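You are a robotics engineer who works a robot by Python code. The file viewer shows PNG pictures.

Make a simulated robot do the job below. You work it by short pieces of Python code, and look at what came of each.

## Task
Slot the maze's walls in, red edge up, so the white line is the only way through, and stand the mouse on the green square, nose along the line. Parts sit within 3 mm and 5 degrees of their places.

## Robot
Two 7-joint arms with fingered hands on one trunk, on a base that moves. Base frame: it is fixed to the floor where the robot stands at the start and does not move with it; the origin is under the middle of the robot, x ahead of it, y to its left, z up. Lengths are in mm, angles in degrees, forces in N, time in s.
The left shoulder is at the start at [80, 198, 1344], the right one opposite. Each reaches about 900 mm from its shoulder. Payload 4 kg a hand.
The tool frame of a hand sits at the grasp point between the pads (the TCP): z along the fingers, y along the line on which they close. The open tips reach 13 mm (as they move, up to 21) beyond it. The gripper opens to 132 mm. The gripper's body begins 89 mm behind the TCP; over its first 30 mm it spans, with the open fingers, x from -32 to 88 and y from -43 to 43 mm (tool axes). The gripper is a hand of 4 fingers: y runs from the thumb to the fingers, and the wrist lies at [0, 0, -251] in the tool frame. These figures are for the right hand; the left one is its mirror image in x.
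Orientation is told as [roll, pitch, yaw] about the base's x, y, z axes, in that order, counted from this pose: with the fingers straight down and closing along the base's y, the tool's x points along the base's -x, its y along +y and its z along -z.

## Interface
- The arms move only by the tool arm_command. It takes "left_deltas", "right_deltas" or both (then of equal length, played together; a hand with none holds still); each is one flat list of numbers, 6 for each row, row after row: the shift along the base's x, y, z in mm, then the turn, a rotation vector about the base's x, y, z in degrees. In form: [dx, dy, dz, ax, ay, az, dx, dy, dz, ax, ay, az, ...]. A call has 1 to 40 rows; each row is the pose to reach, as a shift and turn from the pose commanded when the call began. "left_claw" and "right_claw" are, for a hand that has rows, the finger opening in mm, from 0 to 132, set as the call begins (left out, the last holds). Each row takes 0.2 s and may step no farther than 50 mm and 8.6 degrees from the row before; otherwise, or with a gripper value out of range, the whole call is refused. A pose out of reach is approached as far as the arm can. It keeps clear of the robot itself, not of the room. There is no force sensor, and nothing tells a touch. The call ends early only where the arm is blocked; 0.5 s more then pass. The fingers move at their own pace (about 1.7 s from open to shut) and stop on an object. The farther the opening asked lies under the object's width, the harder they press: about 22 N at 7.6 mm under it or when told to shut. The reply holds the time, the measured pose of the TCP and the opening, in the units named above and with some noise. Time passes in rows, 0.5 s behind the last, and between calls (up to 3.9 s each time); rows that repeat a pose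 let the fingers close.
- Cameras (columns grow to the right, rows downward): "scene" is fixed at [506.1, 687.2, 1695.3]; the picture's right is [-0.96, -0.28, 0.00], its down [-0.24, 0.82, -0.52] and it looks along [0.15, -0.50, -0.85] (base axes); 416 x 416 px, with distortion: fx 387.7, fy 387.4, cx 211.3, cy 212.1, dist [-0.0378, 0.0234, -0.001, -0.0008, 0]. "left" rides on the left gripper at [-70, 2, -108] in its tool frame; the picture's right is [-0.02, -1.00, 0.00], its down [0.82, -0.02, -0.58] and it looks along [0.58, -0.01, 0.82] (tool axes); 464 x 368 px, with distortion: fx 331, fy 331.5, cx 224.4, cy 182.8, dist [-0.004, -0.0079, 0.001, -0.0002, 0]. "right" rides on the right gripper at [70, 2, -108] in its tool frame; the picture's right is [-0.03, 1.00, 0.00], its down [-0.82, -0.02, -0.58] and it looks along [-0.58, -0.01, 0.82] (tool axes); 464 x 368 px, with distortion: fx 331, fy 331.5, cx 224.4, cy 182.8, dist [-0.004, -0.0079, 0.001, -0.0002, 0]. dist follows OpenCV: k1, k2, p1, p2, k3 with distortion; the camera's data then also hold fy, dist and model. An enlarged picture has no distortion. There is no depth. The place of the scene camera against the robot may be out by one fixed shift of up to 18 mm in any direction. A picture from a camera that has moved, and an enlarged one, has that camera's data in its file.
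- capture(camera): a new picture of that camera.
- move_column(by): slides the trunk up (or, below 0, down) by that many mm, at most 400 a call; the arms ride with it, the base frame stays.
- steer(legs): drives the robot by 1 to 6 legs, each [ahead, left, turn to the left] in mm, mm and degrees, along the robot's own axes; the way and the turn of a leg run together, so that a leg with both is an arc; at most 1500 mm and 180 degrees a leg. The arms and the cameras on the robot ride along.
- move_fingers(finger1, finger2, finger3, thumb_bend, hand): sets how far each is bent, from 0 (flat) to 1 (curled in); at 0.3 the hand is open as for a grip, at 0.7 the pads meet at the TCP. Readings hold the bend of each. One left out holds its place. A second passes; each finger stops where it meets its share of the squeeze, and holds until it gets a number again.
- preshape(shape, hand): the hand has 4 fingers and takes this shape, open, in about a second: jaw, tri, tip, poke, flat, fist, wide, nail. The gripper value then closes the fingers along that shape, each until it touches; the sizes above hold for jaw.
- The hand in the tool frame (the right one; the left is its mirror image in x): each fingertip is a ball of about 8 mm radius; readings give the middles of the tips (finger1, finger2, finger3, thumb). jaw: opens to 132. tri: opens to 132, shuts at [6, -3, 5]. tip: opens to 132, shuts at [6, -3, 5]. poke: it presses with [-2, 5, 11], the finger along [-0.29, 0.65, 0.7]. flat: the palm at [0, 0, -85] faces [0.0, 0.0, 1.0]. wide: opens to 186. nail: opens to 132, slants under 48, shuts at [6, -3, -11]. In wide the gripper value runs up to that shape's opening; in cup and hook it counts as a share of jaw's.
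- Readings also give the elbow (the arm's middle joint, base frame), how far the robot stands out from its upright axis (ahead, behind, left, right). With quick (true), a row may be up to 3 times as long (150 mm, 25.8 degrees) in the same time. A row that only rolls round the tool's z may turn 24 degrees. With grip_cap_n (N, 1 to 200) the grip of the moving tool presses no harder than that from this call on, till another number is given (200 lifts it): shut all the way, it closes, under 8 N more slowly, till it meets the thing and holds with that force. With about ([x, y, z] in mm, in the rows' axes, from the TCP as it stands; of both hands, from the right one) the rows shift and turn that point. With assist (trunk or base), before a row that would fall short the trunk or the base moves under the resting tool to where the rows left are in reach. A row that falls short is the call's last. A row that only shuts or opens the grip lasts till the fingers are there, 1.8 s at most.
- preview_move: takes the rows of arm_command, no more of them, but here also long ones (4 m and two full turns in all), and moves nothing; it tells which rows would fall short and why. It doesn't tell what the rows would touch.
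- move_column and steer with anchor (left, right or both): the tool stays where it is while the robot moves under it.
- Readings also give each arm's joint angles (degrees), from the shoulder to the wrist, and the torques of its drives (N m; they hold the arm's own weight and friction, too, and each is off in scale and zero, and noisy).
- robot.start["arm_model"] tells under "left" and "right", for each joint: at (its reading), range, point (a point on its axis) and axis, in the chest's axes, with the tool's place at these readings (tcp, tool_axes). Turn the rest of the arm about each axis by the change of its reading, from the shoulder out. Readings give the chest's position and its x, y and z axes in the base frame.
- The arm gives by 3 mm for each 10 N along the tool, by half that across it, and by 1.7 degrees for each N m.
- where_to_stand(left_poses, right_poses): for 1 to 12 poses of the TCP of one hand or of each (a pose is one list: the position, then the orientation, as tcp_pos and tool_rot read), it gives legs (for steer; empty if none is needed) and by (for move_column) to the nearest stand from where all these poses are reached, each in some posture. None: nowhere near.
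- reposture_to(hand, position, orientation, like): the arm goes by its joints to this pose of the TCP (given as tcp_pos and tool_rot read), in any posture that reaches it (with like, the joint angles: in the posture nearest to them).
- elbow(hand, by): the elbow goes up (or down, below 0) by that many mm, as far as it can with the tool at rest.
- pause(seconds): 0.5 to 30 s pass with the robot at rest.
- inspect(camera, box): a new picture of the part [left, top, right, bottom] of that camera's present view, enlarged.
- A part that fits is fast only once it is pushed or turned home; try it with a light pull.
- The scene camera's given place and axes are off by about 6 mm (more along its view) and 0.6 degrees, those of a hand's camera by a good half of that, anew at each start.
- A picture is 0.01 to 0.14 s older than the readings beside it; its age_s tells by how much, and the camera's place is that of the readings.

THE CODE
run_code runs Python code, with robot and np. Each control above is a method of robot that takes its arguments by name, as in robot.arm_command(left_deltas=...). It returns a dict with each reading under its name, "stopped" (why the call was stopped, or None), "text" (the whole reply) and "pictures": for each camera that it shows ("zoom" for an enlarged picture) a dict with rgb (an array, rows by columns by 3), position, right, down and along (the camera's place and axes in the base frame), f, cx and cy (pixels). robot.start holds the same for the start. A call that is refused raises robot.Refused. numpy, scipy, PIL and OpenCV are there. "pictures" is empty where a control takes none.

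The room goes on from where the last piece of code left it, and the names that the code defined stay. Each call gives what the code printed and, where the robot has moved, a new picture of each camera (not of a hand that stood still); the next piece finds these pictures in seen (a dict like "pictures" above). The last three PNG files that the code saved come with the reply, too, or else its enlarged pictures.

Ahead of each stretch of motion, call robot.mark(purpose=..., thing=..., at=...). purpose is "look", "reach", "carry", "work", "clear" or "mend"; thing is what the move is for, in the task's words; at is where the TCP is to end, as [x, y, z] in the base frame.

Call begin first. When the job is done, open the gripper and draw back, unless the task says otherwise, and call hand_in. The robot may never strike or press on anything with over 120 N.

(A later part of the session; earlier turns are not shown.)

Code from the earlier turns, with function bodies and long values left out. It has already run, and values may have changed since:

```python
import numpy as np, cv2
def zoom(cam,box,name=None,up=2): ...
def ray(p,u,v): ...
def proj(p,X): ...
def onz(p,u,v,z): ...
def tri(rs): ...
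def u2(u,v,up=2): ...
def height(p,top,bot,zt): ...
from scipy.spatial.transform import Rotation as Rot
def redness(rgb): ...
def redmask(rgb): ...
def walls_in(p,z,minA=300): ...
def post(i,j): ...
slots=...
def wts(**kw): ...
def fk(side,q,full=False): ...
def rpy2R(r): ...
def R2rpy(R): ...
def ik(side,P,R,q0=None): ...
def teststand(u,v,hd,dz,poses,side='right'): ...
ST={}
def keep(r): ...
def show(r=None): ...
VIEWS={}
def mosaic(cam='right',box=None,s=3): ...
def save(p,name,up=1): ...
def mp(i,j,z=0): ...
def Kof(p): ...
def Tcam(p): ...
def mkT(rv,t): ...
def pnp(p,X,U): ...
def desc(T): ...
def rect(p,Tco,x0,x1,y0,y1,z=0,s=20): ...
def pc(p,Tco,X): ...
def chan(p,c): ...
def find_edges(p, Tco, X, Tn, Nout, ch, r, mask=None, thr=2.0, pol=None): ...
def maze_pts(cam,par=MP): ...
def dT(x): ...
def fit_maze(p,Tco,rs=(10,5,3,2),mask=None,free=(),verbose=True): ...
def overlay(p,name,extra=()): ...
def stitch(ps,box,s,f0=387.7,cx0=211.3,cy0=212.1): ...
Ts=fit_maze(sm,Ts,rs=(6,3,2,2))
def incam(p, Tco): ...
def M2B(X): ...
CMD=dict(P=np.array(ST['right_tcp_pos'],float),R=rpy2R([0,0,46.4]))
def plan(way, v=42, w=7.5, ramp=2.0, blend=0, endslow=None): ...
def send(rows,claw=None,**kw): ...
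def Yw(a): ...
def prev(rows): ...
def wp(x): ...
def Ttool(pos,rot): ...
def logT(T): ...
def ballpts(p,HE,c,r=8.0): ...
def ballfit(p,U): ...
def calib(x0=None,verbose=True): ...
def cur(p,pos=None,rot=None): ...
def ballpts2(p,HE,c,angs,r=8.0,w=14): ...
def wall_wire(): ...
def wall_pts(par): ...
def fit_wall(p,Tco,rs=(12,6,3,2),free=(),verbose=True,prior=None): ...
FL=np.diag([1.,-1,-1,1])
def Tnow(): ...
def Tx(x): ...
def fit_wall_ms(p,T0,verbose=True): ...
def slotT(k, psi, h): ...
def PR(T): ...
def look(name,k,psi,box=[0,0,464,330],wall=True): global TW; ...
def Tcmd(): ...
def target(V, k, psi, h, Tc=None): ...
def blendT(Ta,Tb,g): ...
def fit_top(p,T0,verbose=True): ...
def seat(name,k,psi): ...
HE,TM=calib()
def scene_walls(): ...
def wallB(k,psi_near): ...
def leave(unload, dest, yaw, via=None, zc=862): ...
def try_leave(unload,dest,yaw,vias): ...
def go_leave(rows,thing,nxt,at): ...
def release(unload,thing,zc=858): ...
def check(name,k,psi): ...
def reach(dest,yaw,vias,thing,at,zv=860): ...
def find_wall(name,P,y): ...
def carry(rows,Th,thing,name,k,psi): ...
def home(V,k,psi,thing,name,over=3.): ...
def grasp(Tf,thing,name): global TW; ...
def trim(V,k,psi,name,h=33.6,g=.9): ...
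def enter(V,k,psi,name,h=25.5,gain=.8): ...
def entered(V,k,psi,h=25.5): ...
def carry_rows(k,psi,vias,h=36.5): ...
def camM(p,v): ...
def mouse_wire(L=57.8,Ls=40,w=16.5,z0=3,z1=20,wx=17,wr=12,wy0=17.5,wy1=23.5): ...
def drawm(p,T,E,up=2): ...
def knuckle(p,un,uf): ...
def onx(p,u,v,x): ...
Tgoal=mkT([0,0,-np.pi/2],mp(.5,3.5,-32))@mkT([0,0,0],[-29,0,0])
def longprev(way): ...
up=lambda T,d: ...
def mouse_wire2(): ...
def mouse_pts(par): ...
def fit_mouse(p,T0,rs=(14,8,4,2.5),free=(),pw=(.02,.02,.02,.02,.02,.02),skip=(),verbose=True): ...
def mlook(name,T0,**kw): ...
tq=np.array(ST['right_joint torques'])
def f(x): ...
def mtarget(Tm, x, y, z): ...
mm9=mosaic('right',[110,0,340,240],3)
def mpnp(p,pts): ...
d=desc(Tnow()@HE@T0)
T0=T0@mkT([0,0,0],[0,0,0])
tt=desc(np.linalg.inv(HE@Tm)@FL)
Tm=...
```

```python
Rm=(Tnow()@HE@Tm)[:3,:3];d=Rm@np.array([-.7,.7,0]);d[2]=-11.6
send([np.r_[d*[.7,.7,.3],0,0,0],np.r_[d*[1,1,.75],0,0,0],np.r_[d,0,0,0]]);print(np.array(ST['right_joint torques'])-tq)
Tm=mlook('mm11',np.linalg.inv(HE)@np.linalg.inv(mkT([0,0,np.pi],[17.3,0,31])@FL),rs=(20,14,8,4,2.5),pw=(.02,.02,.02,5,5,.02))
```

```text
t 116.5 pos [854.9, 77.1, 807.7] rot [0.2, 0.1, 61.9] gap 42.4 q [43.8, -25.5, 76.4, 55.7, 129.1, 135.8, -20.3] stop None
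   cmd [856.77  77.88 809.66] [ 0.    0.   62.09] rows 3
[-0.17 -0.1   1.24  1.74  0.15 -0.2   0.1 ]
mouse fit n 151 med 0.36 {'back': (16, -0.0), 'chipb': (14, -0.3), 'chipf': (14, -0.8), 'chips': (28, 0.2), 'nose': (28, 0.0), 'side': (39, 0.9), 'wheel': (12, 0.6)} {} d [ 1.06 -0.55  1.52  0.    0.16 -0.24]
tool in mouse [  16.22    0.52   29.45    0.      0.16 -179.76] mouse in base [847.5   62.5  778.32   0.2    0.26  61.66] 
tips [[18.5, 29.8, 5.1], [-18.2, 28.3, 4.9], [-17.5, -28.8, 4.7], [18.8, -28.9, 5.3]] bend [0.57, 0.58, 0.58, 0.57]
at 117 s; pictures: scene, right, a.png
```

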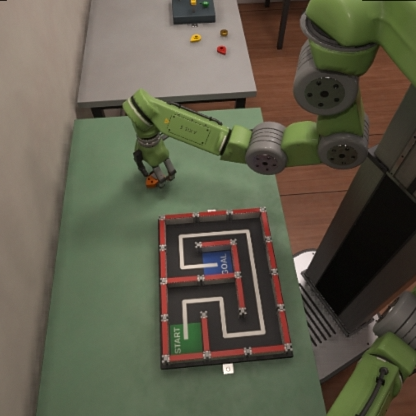

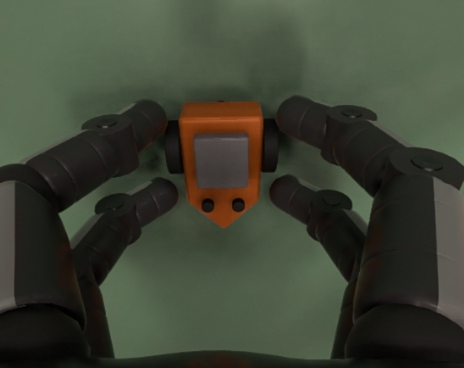

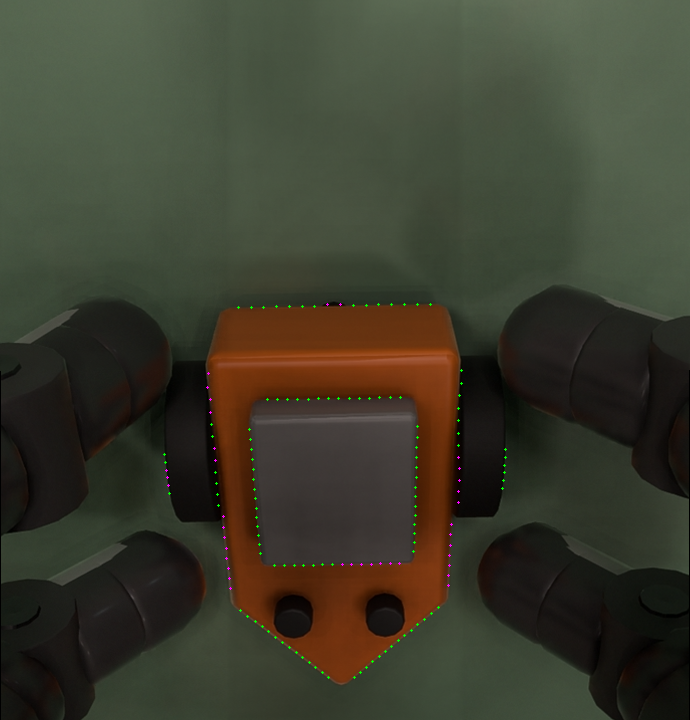

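```python
d=Rm@np.array([.5,0,0]);d[2]=.5
send([np.r_[d,0,0,0]])
Tm=mlook('mm12',Tm,pw=(.02,.02,.02,5,5,.02));tt=desc(np.linalg.inv(HE@Tm)@FL)
if 29.5<tt[2]<32.3 and 16<tt[0]<19:
    send([[0]*6]*3,claw=0,grip_cap_n=14);print(np.array(ST['right_joint torques'])-tq)
    Tm=mlook('mm13',Tm,pw=(.02,.02,.02,2,2,.02))
```

```text
t 117.2 pos [855.8, 78.6, 808.4] rot [0.1, 0.1, 61.9] gap 42.4 q [43.7, -25.3, 76.3, 55.6, 129.1, 135.8, -20.3] stop None
   cmd [857.    78.32 810.16] [ 0.    0.   62.09] rows 1
mouse fit n 152 med 0.32 {'back': (16, 0.0), 'chipb': (14, -0.2), 'chipf': (14, -0.9), 'chips': (28, 0.2), 'nose': (28, -0.0), 'side': (40, 0.9), 'wheel': (12, 0.6)} {} d [-0.91  0.43 -0.43  0.01  0.03  0.02]
tool in mouse [  17.13    0.09   29.88    0.02    0.19 -179.78] mouse in base [847.63  63.37 778.6    0.12   0.29  61.68] 
tips [[18.5, 29.8, 5.1], [-18.2, 28.3, 4.9], [-17.5, -28.8, 4.7], [18.8, -28.9, 5.3]] bend [0.57, 0.58, 0.58, 0.57]
t 118.7 pos [856.0, 77.0, 811.1] rot [0.1, 0.1, 61.9] gap 28.9 q [43.8, -25.3, 76.6, 55.5, 129.0, 136.0, -20.5] stop None
   cmd [857.    78.32 810.16] [ 0.    0.   62.09] rows 3
[ 0.18 -0.35  0.24  0.56  0.1  -0.07  0.03]
mouse fit n 139 med 0.29 {'back': (16, 0.1), 'chipb': (14, -0.2), 'chipf': (14, -0.9), 'chips': (28, 0.3), 'nose': (28, 0.0), 'side': (27, 0.6), 'wheel': (12, 0.5)} {} d [ 0.66 -0.25 -1.73  0.01  0.05 -0.8 ]
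tool in mouse [  16.47    0.24   31.61    0.03    0.24 -178.98] mouse in base [848.04  62.37 779.59   0.13   0.34  60.88] 
tips [[18.0, 21.4, 4.9], [-18.1, 21.2, 5.2], [-18.0, -22.2, 4.8], [18.9, -22.5, 4.4]] bend [0.62, 0.62, 0.62, 0.61]
at 119 s; pictures: scene, right, a.png
```

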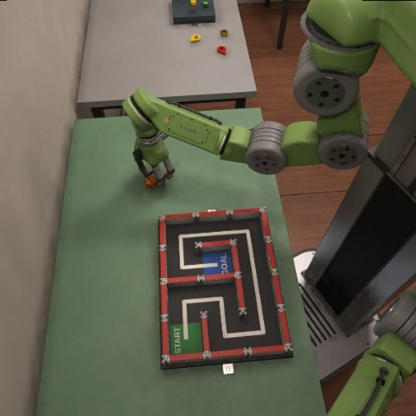

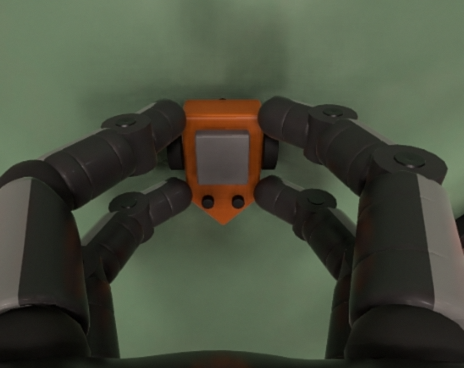

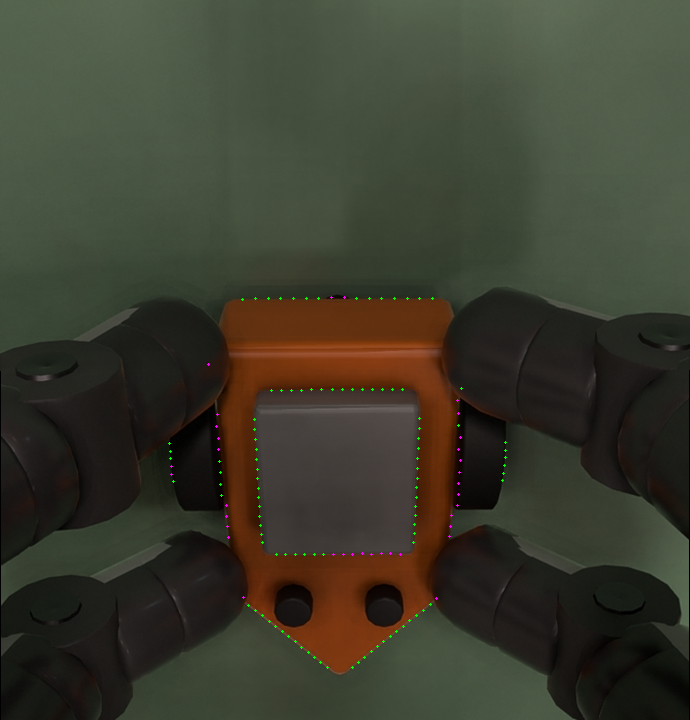

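```python
robot.mark(purpose='carry',thing='the mouse',at=(TM@Tgoal@np.array([16.5,0,31.6,1]))[:3].round(1).tolist())
send([[0,0,2,0,0,0],[0,0,6,0,0,0],[0,0,10,0,0,0]])
Tm=mlook('mm14',Tm,pw=(.02,.02,.02,1,1,.02))
```

```text
t 119.8 pos [856.2, 79.5, 821.0] rot [0.1, 0.1, 61.9] gap 23.6 q [43.6, -25.8, 78.6, 55.1, 127.5, 138.0, -21.7] stop None
   cmd [857.    78.32 820.16] [ 0.    0.   62.09] rows 3
mouse fit n 122 med 0.32 {'back': (16, 0.0), 'chipb': (14, -0.3), 'chipf': (14, -0.6), 'chips': (27, 0.3), 'nose': (22, -0.1), 'side': (21, 2.0), 'wheel': (8, 0.3)} {} d [-0.65 -1.22 -3.86  0.43 -0.05  1.21]
tool in mouse [ 17.16   1.69  35.46   0.46   0.18 179.81] mouse in base [849.27  63.55 785.61   0.56   0.28  62.1 ] 
tips [[17.6, 17.3, 3.4], [-17.7, 17.1, 4.2], [-18.5, -19.6, 4.5], [17.9, -16.5, 4.3]] bend [0.65, 0.65, 0.63, 0.63]
at 120 s; pictures: scene, right, a.png
```

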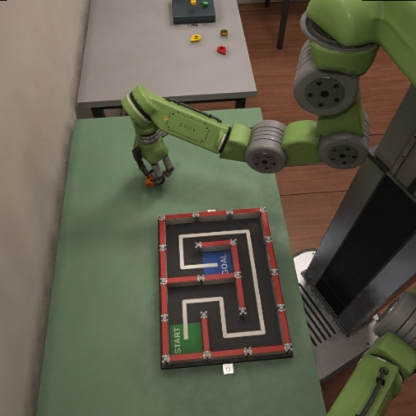

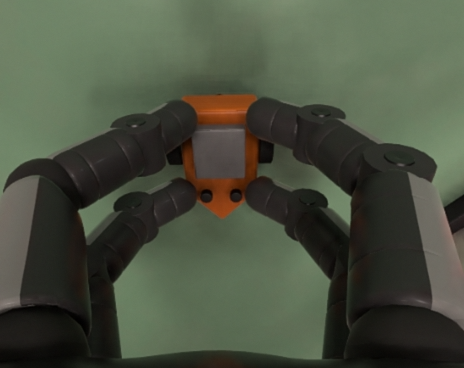

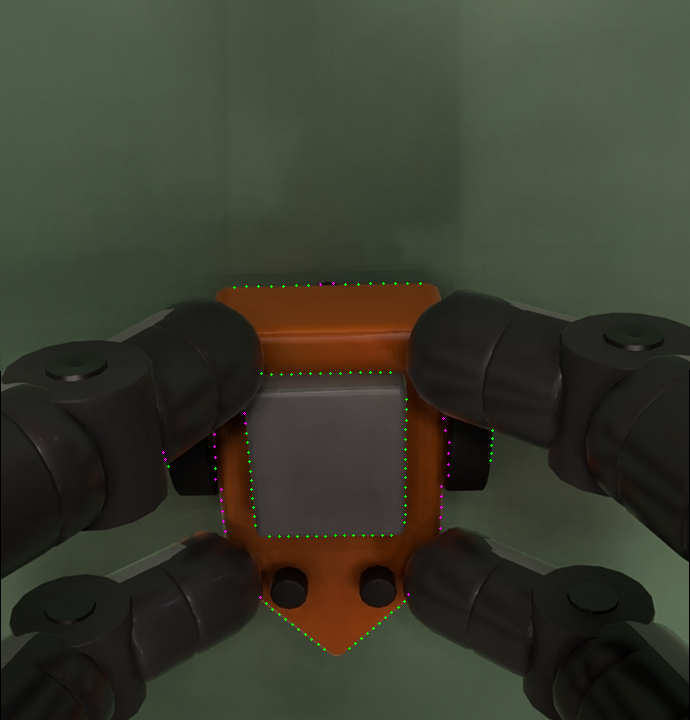

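```python
r=keep(robot.pause(seconds=1.5));show()
Tm=mlook('mm15',Tm,pw=(.02,.02,.02,1,1,.02),skip=('side',))
T_,_=fit_mouse(VIEWS['mm14']['pic'],Tm,pw=(.02,.02,.02,1,1,.02),skip=('side',));print('before pause',desc(np.linalg.inv(HE@T_)@FL))
p=zoom('scene',[118,145,188,215],'z3f')
```

```text
t 121.3 pos [856.5, 79.6, 820.8] rot [0.1, 0.1, 61.9] gap 24.7 q [43.6, -25.8, 78.6, 55.0, 127.5, 138.0, -21.7] stop None
mouse fit n 101 med 0.27 {'back': (16, 0.1), 'chipb': (14, -0.2), 'chipf': (14, -0.7), 'chips': (27, 0.3), 'nose': (21, -0.0), 'wheel': (9, 0.3)} {} d [ 0.   -0.06  0.13 -0.06  0.46  0.04]
tool in mouse [ 17.07   1.74  35.27   0.4    0.65 179.76] mouse in base [849.58  63.44 785.74   0.5    0.74  62.14] 
tips [[17.6, 17.3, 3.4], [-17.7, 17.1, 4.2], [-18.5, -19.6, 4.5], [17.9, -16.5, 4.3]] bend [0.65, 0.65, 0.63, 0.63]
mouse fit n 101 med 0.26 {'back': (16, 0.1), 'chipb': (14, -0.2), 'chipf': (14, -0.7), 'chips': (27, 0.3), 'nose': (22, -0.0), 'wheel': (8, 0.3)} {} d [-0.03  0.05 -0.06  0.03 -0.42 -0.03]
before pause [ 17.18   1.69  35.39   0.44   0.23 179.79]
at 121 s; pictures: scene, a.png, z3f.png
```

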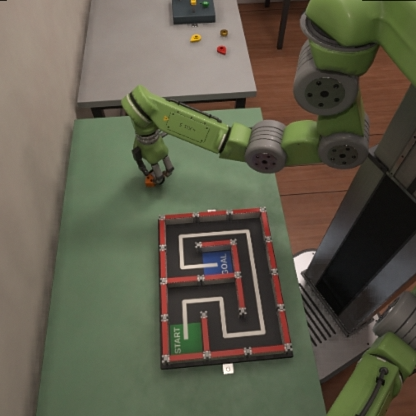

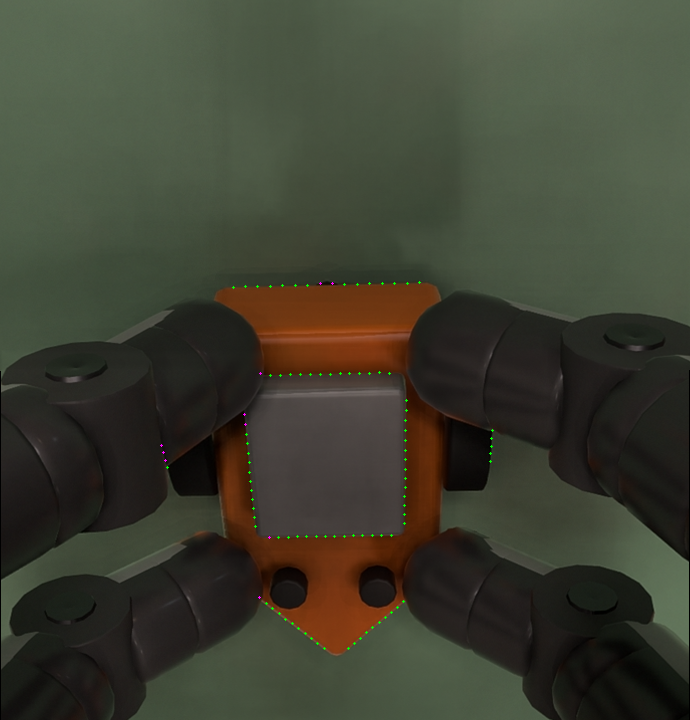

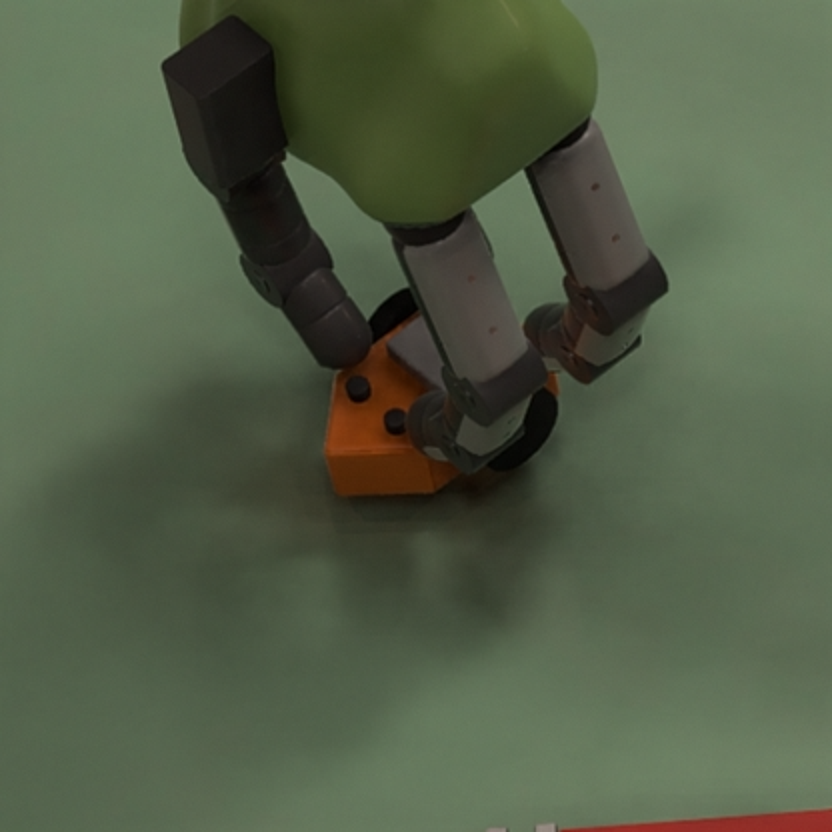

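```python
TMO=HE@Tm   # mouse in tool
Tgoal=mkT([0,0,-np.pi/2],mp(.5,3.5,-32))@mkT([0,0,0],[-28.4,0,0])
def toolfor(h): return TM@mkT([0,0,0],[0,0,h])@Tgoal@np.linalg.inv(TMO)
Tp=toolfor(0);print(Tp[:3,3],R2rpy(Tp[:3,:3]));print((np.linalg.inv(TM)@np.r_[CMD['P'],1]))
def mb(x,y,z): return np.r_[M2B(np.array([x,y,0.]))[:2],z]
way=[(mb(352,-400,824),Yw(30)),(mb(352,-150,826),Yw(-35)),(mb(345,-75,870),Yw(-55)),(toolfor(45)[:3,3],Tp[:3,:3]),PR(toolfor(14))]
rows=plan(way,v=26,w=6.5,blend=26,ramp=3.5,endslow=4);print(len(rows))
for r_ in rows:
    T=np.eye(4);T[:3,:3]=Rot.from_rotvec(np.radians(r_[3:])).as_matrix()@CMD['R'];T[:3,3]=CMD['P']+r_[:3];Tq=np.linalg.inv(TM)@T@TMO
    pts=(Tq@np.array([[58,0,0,1],[-1,17,0,1],[-1,-17,0,1],[17,24,0,1],[17,-24,0,1],[40,17,0,1],[40,-17,0,1]]).T).T
    print(desc(Tq)[[0,1,2,5]],'min x',pts[:,0].min().round(1))
prev(rows)
```

```text
[625.09 502.07 826.02] [ -0.4   -0.65 -68.43]
[ 284.67 -513.25   -2.59    1.  ]
28
[ 274.68 -521.13  -37.53   39.3 ] min x 263.1
[ 280.32 -509.94  -37.17   36.32] min x 269.4
[ 289.34 -492.1   -36.61   31.58] min x 279.6
[ 301.19 -468.87  -35.87   25.44] min x 293.0
[ 313.21 -445.54  -35.14   19.31] min x 306.6
[ 325.22 -422.01  -34.41   13.15] min x 320.4
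[ 332.91 -397.14  -33.87    6.85] min x 329.9
[ 334.55 -371.28  -33.59    0.54] min x 333.4
[ 334.47 -345.11  -33.4    -5.76] min x 331.8
[ 334.61 -318.95  -33.21  -12.06] min x 330.1
[ 334.95 -292.81  -33.01  -18.37] min x 328.6
[ 335.51 -266.72  -32.82  -24.67] min x 327.5
[ 336.26 -240.7   -32.62  -30.98] min x 326.6
[ 337.2  -214.77  -32.43  -37.28] min x 326.1
[ 338.32 -188.96  -32.24  -43.58] min x 325.9
[ 339.61 -163.28  -32.04  -49.89] min x 326.0
[ 340.56 -137.88  -28.84  -56.19] min x 325.9
[ 340.55 -113.68  -19.18  -62.31] min x 325.0
[340.06 -91.12  -6.48 -68.09] min x 323.9
[337.54 -68.9    5.71 -73.87] min x 319.2
[321.57 -52.18  12.06 -78.56] min x 301.4
[298.69 -43.39  12.46 -81.35] min x 277.5
[275.65 -34.97  12.63 -84.05] min x 253.5
[252.61 -26.6   12.8  -86.76] min x 229.6
[232.4  -19.27   9.62 -89.13] min x 208.7
[225.27 -16.7   -4.15 -89.97] min x 201.3
[225.   -16.6  -14.22 -90.  ] min x 201.0
[225.  -16.6 -18.  -90. ] min x 201.0
every row is in reach
at 121 s; pictures: scene
```

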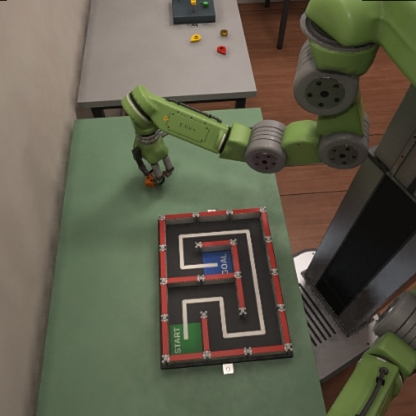

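```python
way=[(mb(352,-400,829),Yw(30)),(mb(352,-150,831),Yw(-35)),(mb(345,-75,871),Yw(-55)),(toolfor(46)[:3,3],Tp[:3,:3]),PR(toolfor(14))]
rows=plan(way,v=26,w=6.5,blend=26,ramp=3.5,endslow=4)
robot.mark(purpose='carry',thing='the mouse',at=Tp[:3,3].round(1).tolist())
def mslook(name,held=True,T0=None):
    m=mosaic('right',[0,0,464,350],3)
    Tcm=fit_maze(m,np.linalg.inv(Tnow()@HE)@TM,rs=(24,12,6,3,2))
    T,_=fit_mouse(m,np.linalg.inv(HE)@TMO if T0 is None else T0(Tcm),pw=(.02,.02,.02,1,1,.02),skip=('side','wheel') if held else ())
    VIEWS[name]=dict(pic=m,pos=ST['right_tcp_pos'],rot=ST['right_tool_rot'],cmd=Tcmd(),Tmo=T,Tcm=Tcm)
    print('maze by this view',desc(Tnow()@HE@Tcm@Tgoal),'expected',desc(TM@Tgoal))
    print('tool in mouse',desc(np.linalg.inv(HE@T)@FL),'tips',ST['right_fingertips'])
    C=mkT([0,0,0],[28.4,0,0]);E=np.linalg.inv(Tcm@Tgoal@C)@T@C;print('mouse off goal',desc(E));overlay(m,'a');return VIEWS[name],E
if prev(rows):
    send(rows);V,E=mslook('mh')
```

```text
every row is in reach
t 127.3 pos [624.4, 503.6, 839.1] rot [-0.3, -0.4, -68.7] gap 24.7 q [-24.9, 10.8, 36.8, 69.1, 108.6, 160.9, 158.5] stop None
   cmd [625.09 502.07 840.02] [ -0.4   -0.65 -68.43] rows 28
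maze fit n 160 line 100 med|e| 0.17 {}
mouse fit n 90 med 0.36 {'back': (16, -0.2), 'chipb': (13, -0.5), 'chipf': (14, -0.8), 'chips': (27, 0.0), 'nose': (20, -0.3)} {} d [-0.1  -0.05  0.13 -0.77  0.09 -0.46]
maze by this view [617.24 516.17 790.85  -0.1    0.08 -68.29] expected [617.14 517.28 790.75   0.     0.   -68.2 ]
tool in mouse [  17.14    1.59   35.16   -0.37    0.73 -179.79] tips [[17.6, 17.3, 3.4], [-17.7, 17.1, 4.2], [-18.5, -19.6, 4.5], [17.9, -16.5, 4.3]]
mouse off goal [-3.06 -0.14 13.08 -0.58  0.25 -0.62]
at 127 s; pictures: scene, right, a.png
```

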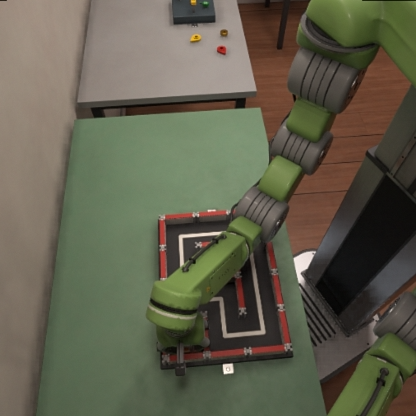

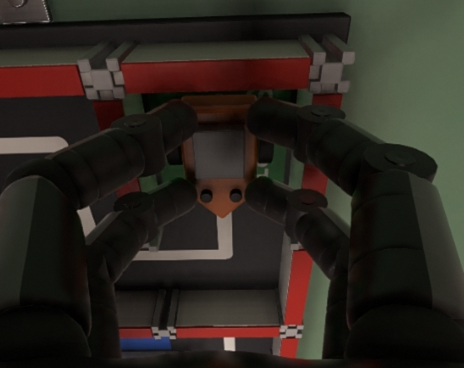

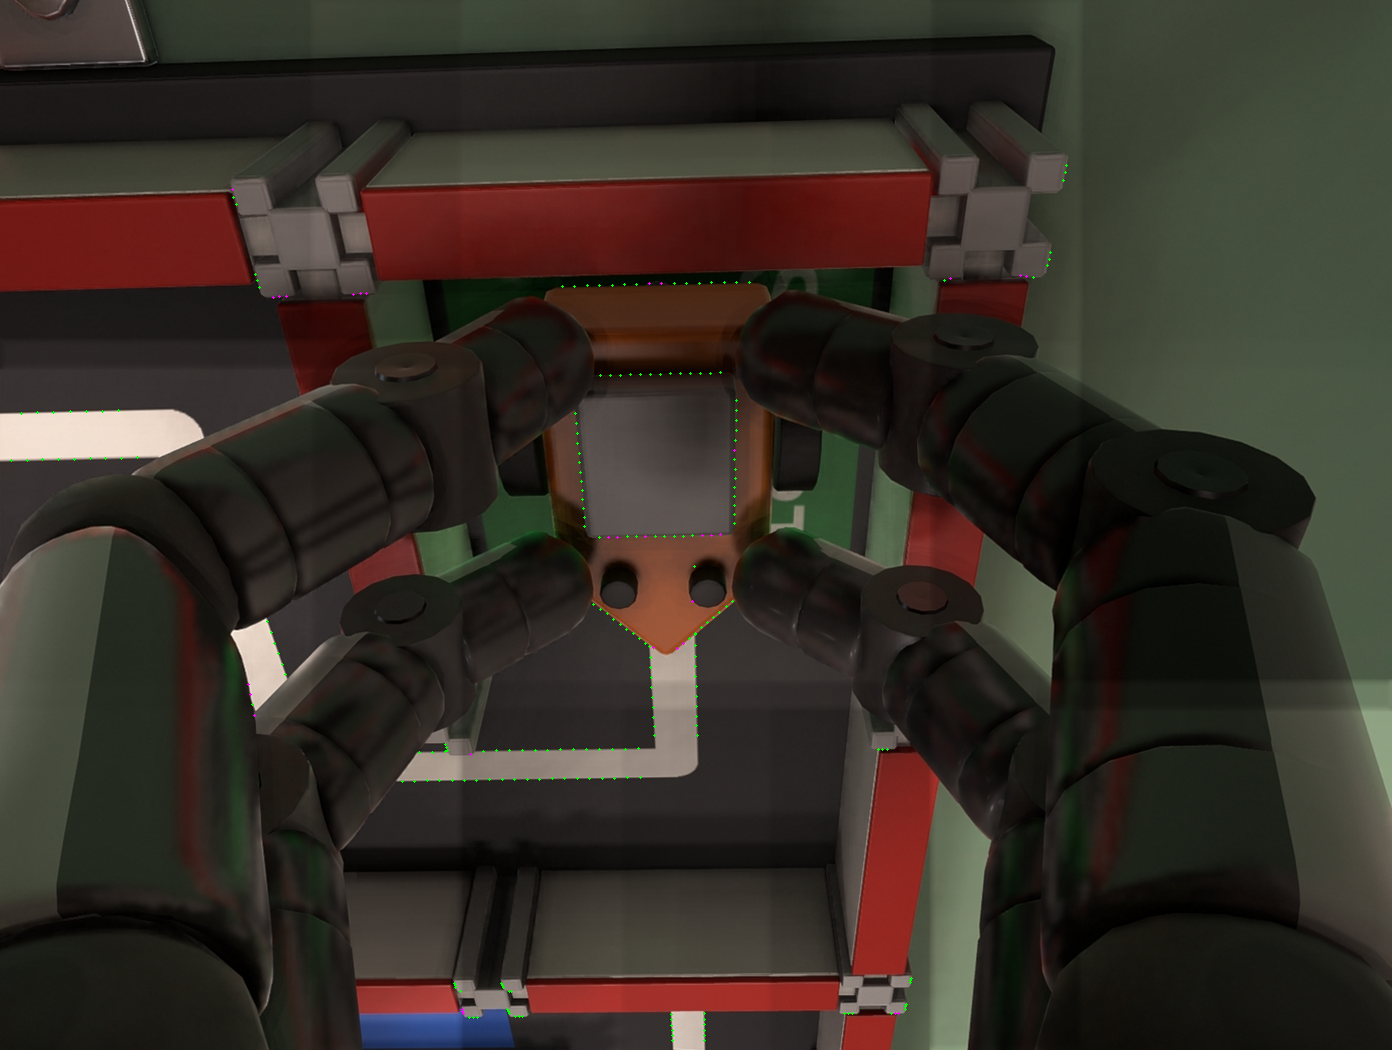

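```python
Rg=(TM@Tgoal)[:3,:3];d=Rg@np.array([2.5,.1,0]);z=lambda a:np.array([0,0,-a])
send([np.r_[d*.7+z(1),0,0,.3],np.r_[d+z(4),0,0,.5],np.r_[d+z(8),0,0,.5],np.r_[d+z(10.8),0,0,.5]])
tq2=np.array(ST['right_joint torques'])
V,E=mslook('mh2')
```

```text
t 128.3 pos [623.3, 500.6, 830.5] rot [-0.3, -0.5, -68.2] gap 24.7 q [-24.8, 11.0, 34.3, 71.0, 110.4, 159.0, 159.5] stop None
   cmd [626.11 499.79 829.22] [ -0.4   -0.65 -67.93] rows 4
maze fit n 139 line 86 med|e| 0.21 {}
mouse fit n 90 med 0.26 {'back': (16, -0.0), 'chipb': (13, -0.2), 'chipf': (14, -0.4), 'chips': (27, 0.3), 'nose': (20, -0.1)} {} d [ 0.12  0.01 -0.25 -0.24  0.29 -0.21]
maze by this view [615.94 515.9  791.48  -0.07   0.01 -68.32] expected [617.14 517.28 790.75   0.     0.   -68.2 ]
tool in mouse [ 16.89   1.66  35.49   0.16   0.94 179.97] tips [[17.6, 17.3, 3.4], [-17.7, 17.1, 4.2], [-18.5, -19.6, 4.5], [17.9, -16.5, 4.3]]
mouse off goal [-0.22 -0.54  3.45 -0.07  0.43  0.15]
at 128 s; pictures: scene, right, a.png
```

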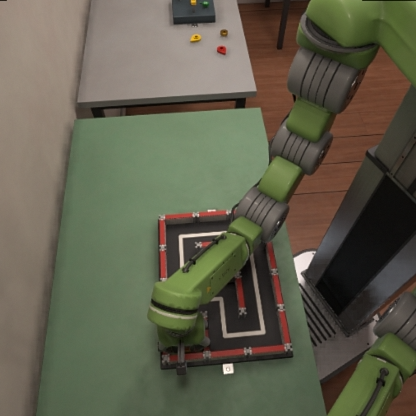

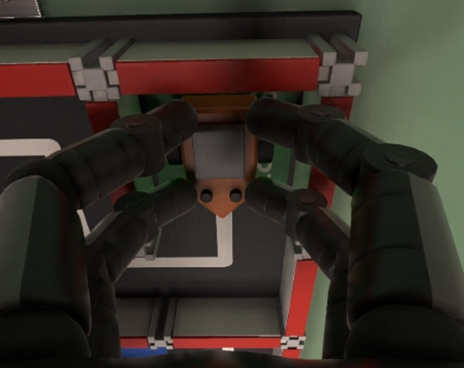

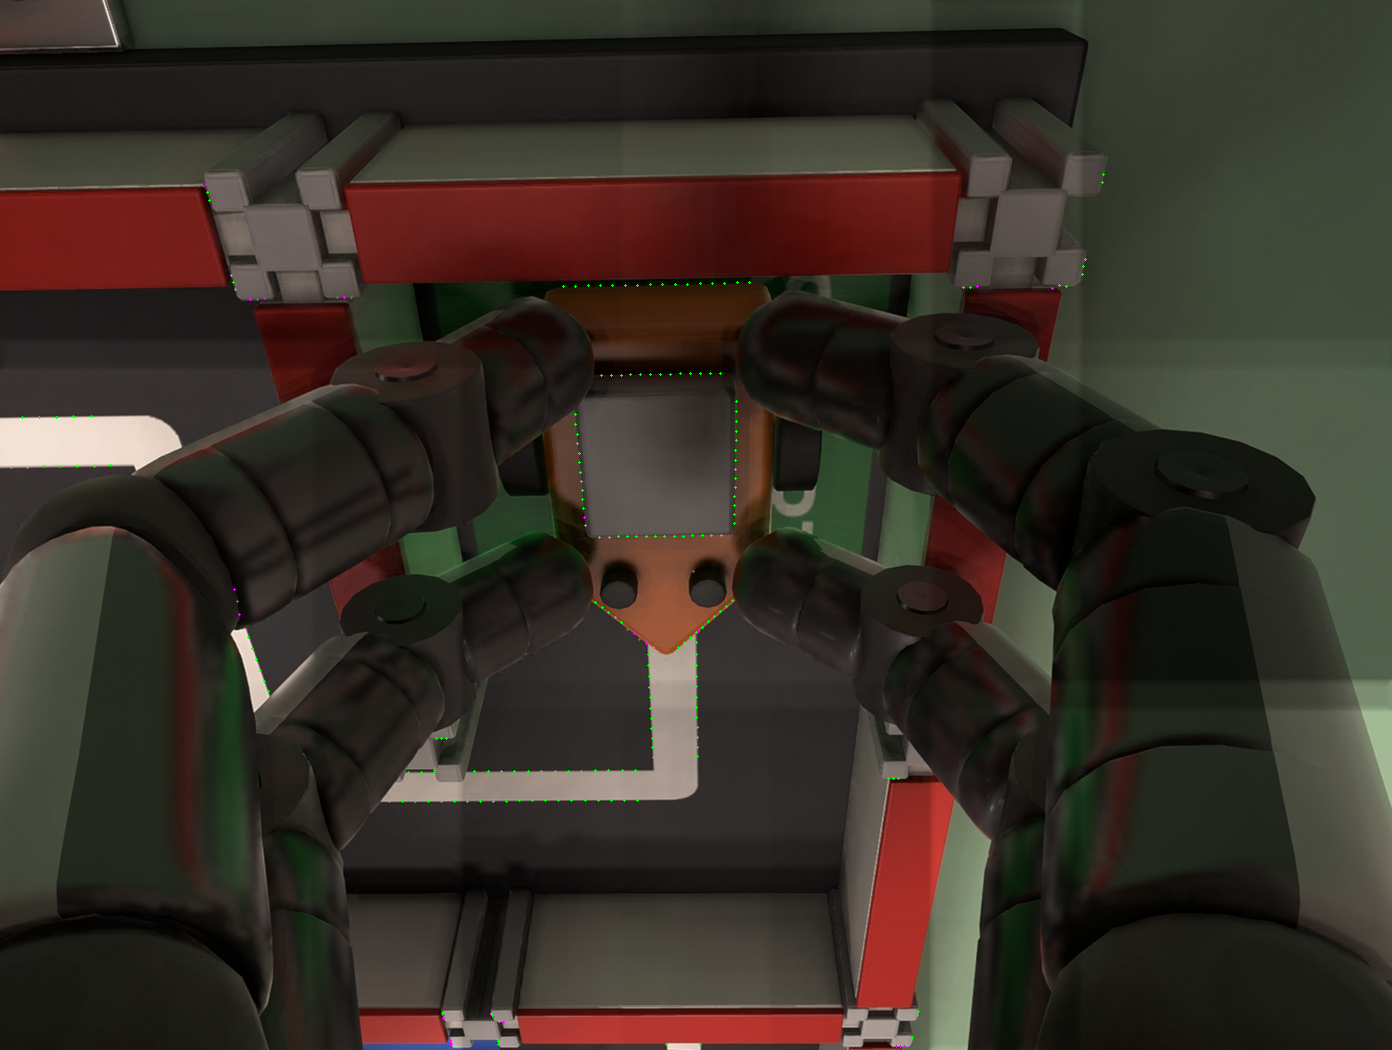

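```python
send([[0,0,-1.8,0,0,0],[0,0,-3.2,0,0,0]]);print(np.array(ST['right_joint torques'])-tq2)
V,E=mslook('mh3')
```

```text
t 129.0 pos [624.9, 501.3, 825.8] rot [-0.3, -0.5, -68.2] gap 24.8 q [-24.7, 11.5, 32.8, 71.6, 111.3, 157.9, 160.5] stop None
   cmd [626.11 499.79 826.02] [ -0.4   -0.65 -67.93] rows 2
[ 0.75 -0.03 -0.32 -0.29 -0.04 -0.01 -0.01]
maze fit n 140 line 98 med|e| 0.21 {}
mouse fit n 75 med 0.37 {'chipb': (14, -0.3), 'chipf': (14, -0.7), 'chips': (27, 0.2), 'nose': (20, -0.3)} {} d [ 0.02 -0.05 -0.04 -0.1   0.23 -0.28]
maze by this view [616.83 516.32 790.63  -0.09   0.09 -68.31] expected [617.14 517.28 790.75   0.     0.   -68.2 ]
tool in mouse [  17.      1.74   35.29    0.3     0.87 -179.96] tips [[17.6, 17.3, 3.4], [-17.7, 17.1, 4.2], [-18.5, -19.6, 4.5], [17.9, -16.5, 4.3]]
mouse off goal [-0.28  0.23 -0.15  0.09  0.28  0.07]
at 129 s; pictures: scene, right, a.png
```

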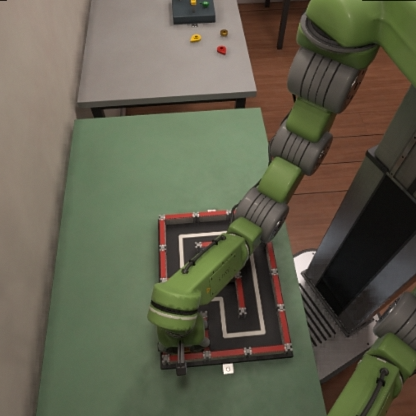

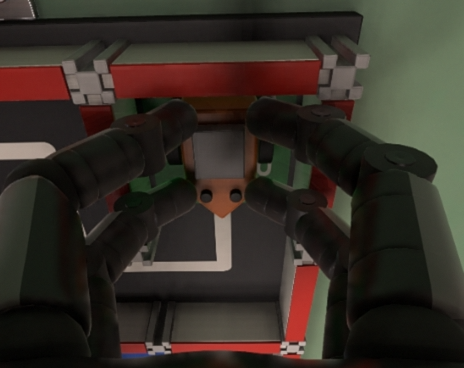

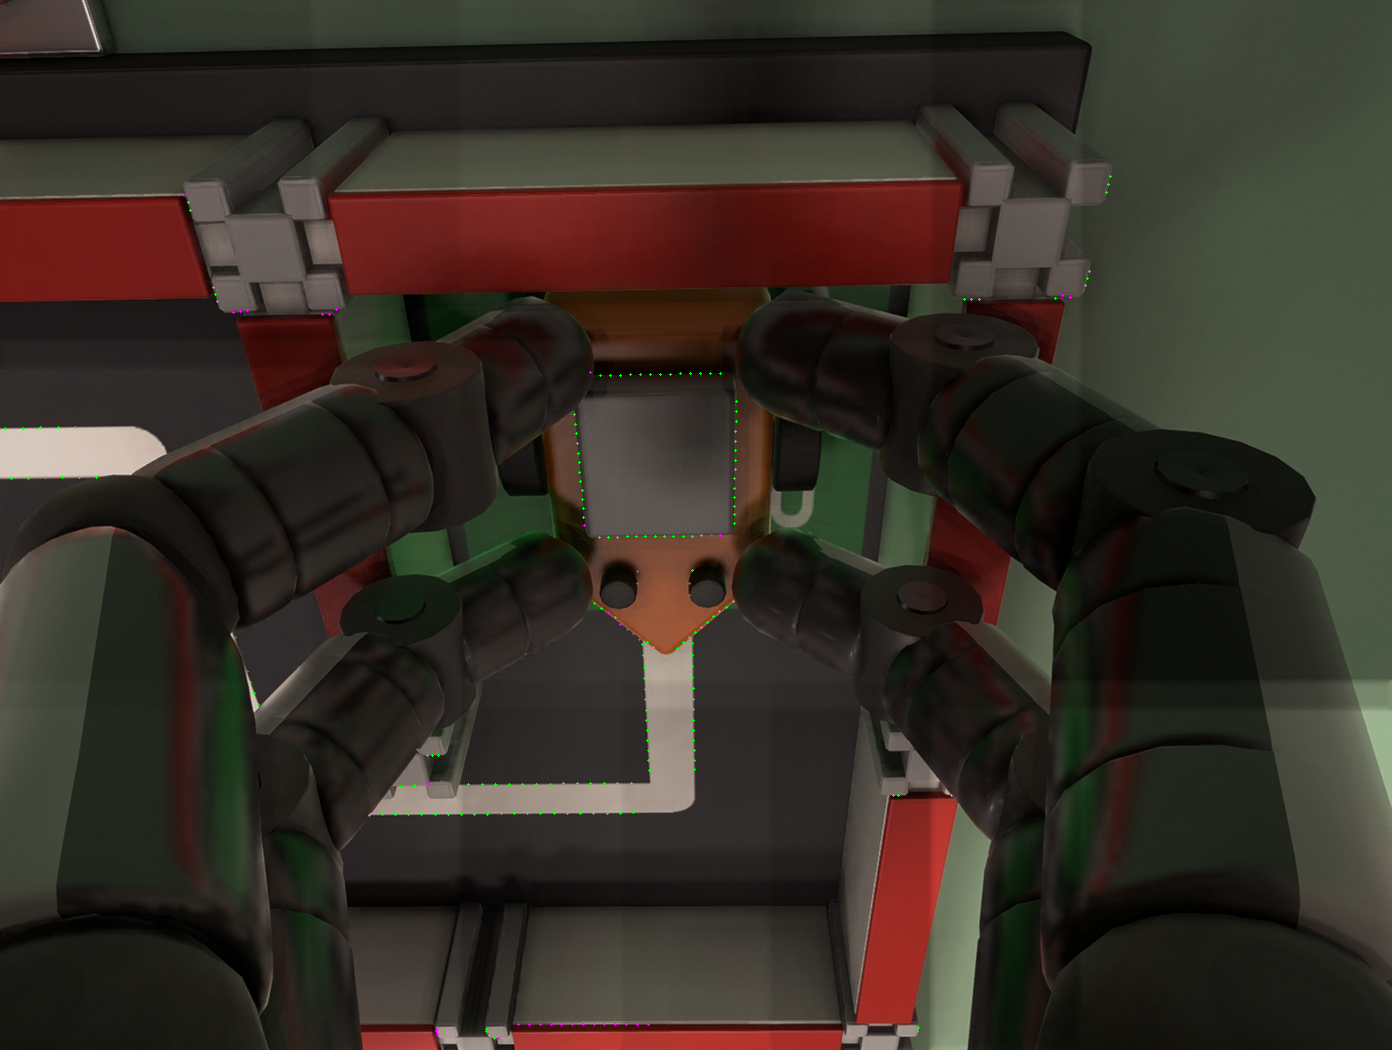

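```python
robot.mark(purpose='clear',thing='the mouse',at=(CMD['P']+[0,0,42]).round(1).tolist())
send([[0,0,z_,0,0,0] for z_ in(0,.5,3,12,28,42)],claw=31,grip_cap_n=200)
V,E=mslook('mr',held=False,T0=lambda Tcm:Tcm@Tgoal)
```

```text
t 131.2 pos [625.3, 500.7, 865.7] rot [-0.3, -0.5, -68.2] gap 30.9 q [-24.5, 6.8, 49.9, 61.1, 104.6, 165.1, 153.6] stop None
   cmd [626.11 499.79 868.02] [ -0.4   -0.65 -67.93] rows 6
maze fit n 240 line 186 med|e| 0.14 {}
mouse fit n 146 med 0.41 {'back': (16, -0.3), 'chipb': (14, -0.4), 'chipf': (14, -0.3), 'chips': (28, 0.1), 'nose': (28, -0.5), 'side': (40, 1.3), 'wheel': (6, -0.1)} {} d [-0.28  0.33 -0.16  0.14  0.02  0.41]
maze by this view [615.76 515.87 789.62  -0.09   0.04 -68.28] expected [617.14 517.28 790.75   0.     0.   -68.2 ]
tool in mouse [ 17.86   2.97  76.24   0.35   0.56 179.67] tips [[18.0, 22.5, 4.6], [-17.9, 23.2, 4.6], [-18.4, -23.4, 5.1], [18.5, -24.1, 4.8]]
mouse off goal [-0.29  0.42 -0.16  0.14  0.02  0.41]
at 131 s; pictures: scene, right, a.png
```

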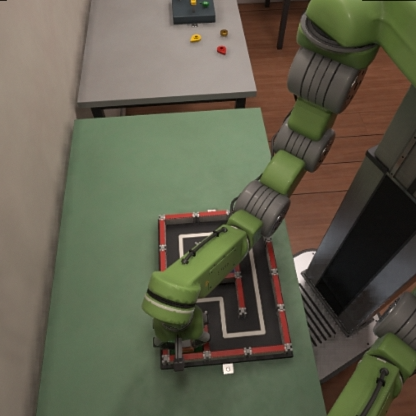

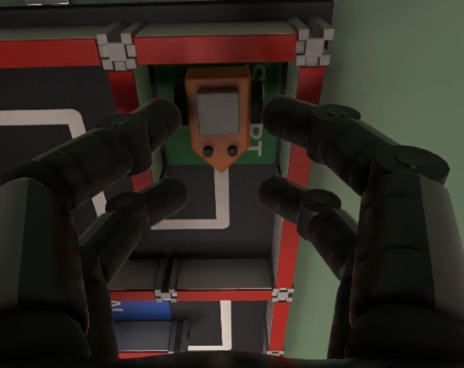

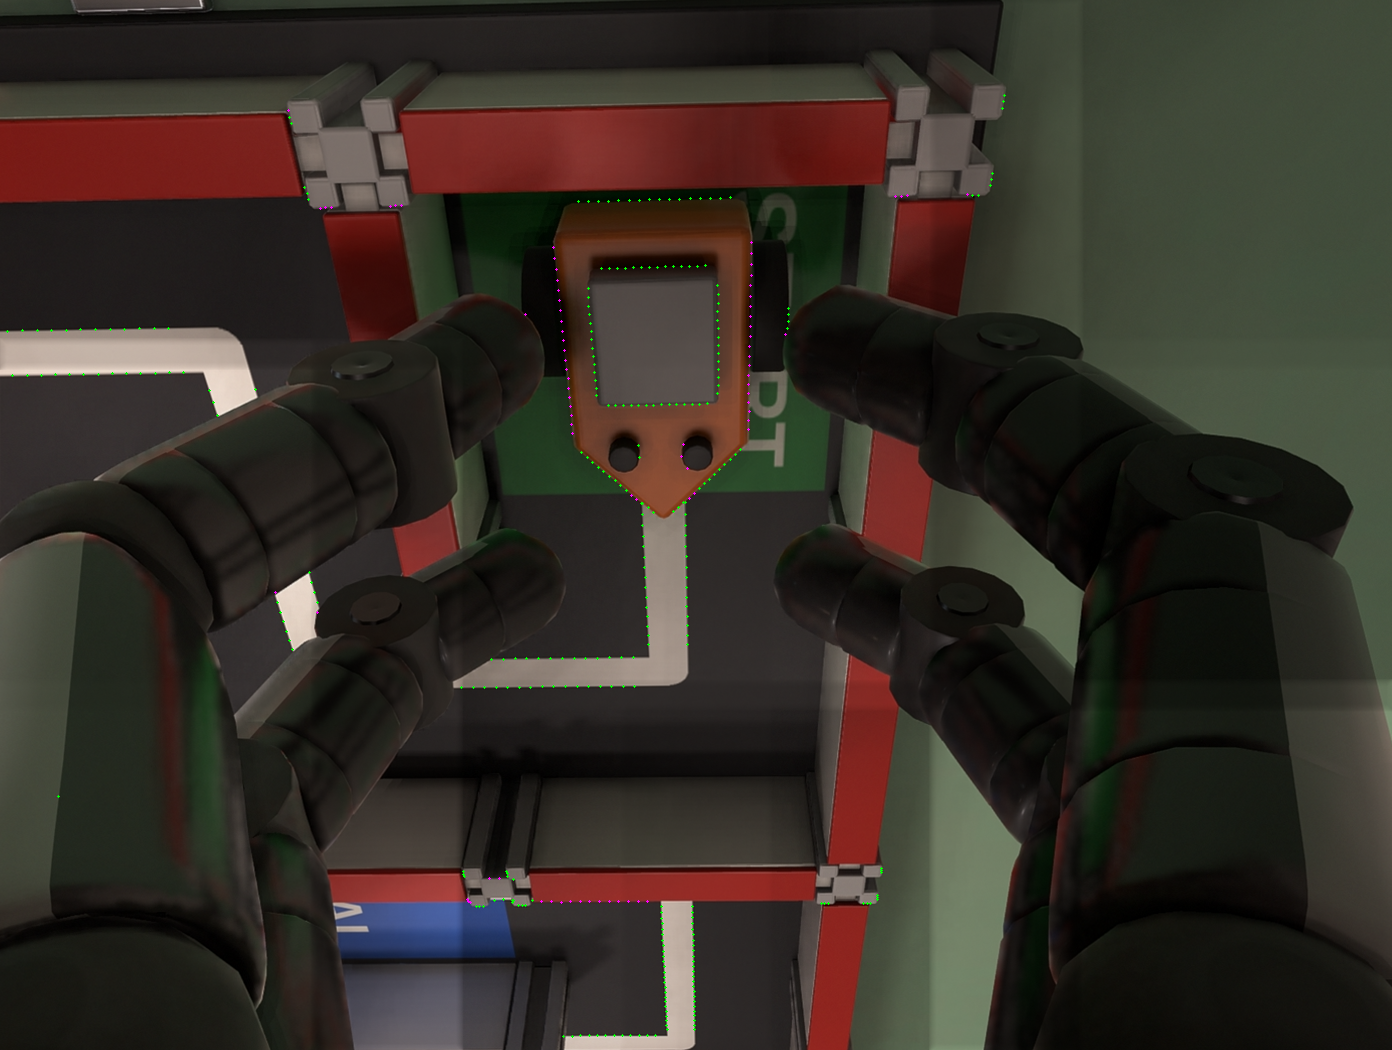

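```python
dest=np.array([880,130,915.])
rows=plan([([760,400,900],Yw(-40)),(dest,Yw(5))],blend=120)
if prev(rows):
    robot.mark(purpose='clear',thing='the maze',at=dest.tolist());send(rows,claw=132)
fin=mosaic('scene',[145,195,310,385],5)
Tf_=fit_maze(fin,Ts,rs=(6,3,2));print('maze moved',logT(np.linalg.inv(Ts)@Tf_))
allw={**slots,'oN':((1,0),(2,0)),'oW':((0,2),(0,3)),'oS':((1,4),(2,4)),'oE':((3,2),(3,3))}
ws=walls_in(incam(fin,Tf_),-.3,300)
for k,(a,b) in allw.items():
    c=(mp(*a)+mp(*b))/2;w=min(ws,key=lambda w:np.linalg.norm(w[0]-c));print(k,(w[0]-c)[:2],round(w[1],2),w[2])
fin.pop('_dbg');save(fin,'fin',1.3)
```

```text
every row is in reach
t 134.4 pos [879.0, 129.9, 915.0] rot [0.3, 0.2, 4.9] gap 131.0 q [36.8, -18.0, 94.5, 38.9, 114.3, 154.8, 28.8] stop None
   cmd [880. 130. 915.] [0. 0. 5.] rows 13
maze fit n 845 line 541 med|e| 0.11 {}
maze moved [ 0.07  0.06  0.11 -0.01  0.03 -0.  ]
V21 [-0.36  0.29] 90.35 [73.4  12.62]
V22 [-0.53  0.83] 90.16 [73.49 12.69]
V13 [-0.27  0.39] 90.03 [73.3  12.87]
H11 [-0.29 -0.17] 0.32 [73.26 12.94]
H02 [ 0.2  -0.51] 179.88 [73.4  12.92]
H12 [-0.18  0.06] 0.19 [73.62 12.21]
oN [0.06 0.23] 179.94 [73.48 12.46]
oW [0.41 0.39] 90.03 [73.61 12.71]
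oS [ 0.01 -0.1 ] 0.05 [73.41 12.49]
oE [-0.45  0.63] 89.98 [73.51 12.72]
at 134 s; pictures: scene, right, fin.png
```

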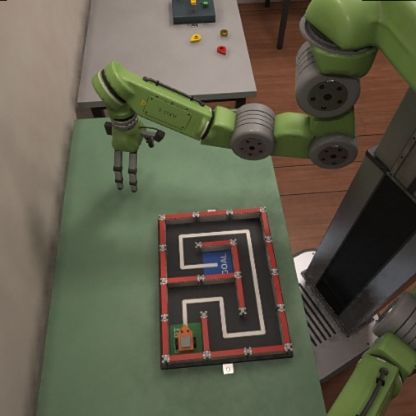

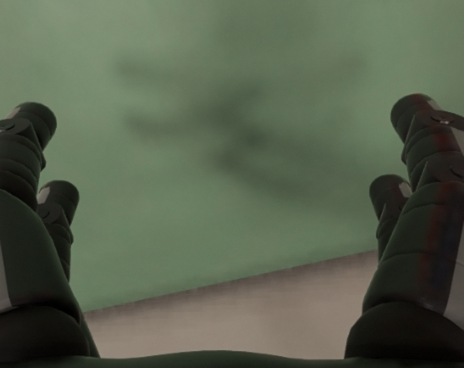

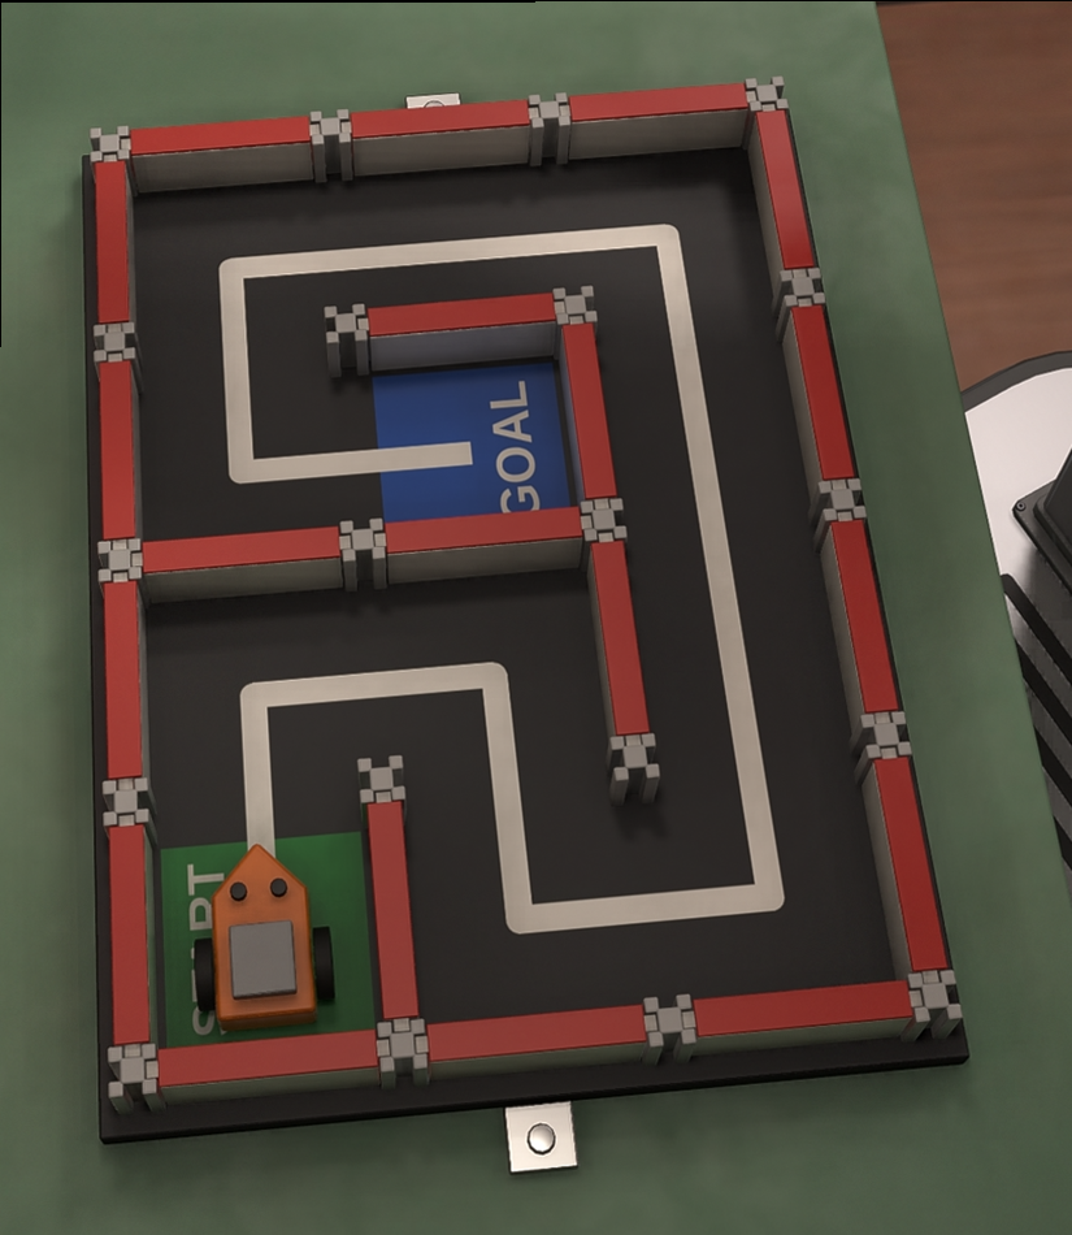

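```python
p=zoom('scene',[150,305,220,375])
pm=incam(p,Tf_@Tgoal)
T_,_=fit_mouse(p,Tf_@Tgoal,rs=(6,4,2.5),pw=(.02,.02,30,30,30,.02),skip=('wheel',))
E=np.linalg.inv(Tf_@mkT([0,0,-np.pi/2],mp(.5,3.5,-32)))@T_@mkT([0,0,0],[29,0,0]);print('mouse middle off the square middle',desc(E))
save(drawm(pm,np.eye(4),mouse_wire2()[1:7],up=2),'a')
```

```text
mouse fit n 140 med 0.5 {'back': (16, -0.2), 'chipb': (14, -2.1), 'chipf': (14, -0.5), 'chips': (28, -0.4), 'nose': (28, -0.8), 'side': (40, 0.5)} {} d [-0.2   0.53 -0.    0.   -0.    0.52]
mouse middle off the square middle [ 0.4   0.58 -0.    0.   -0.    0.52]
at 134 s; pictures: a.png
```

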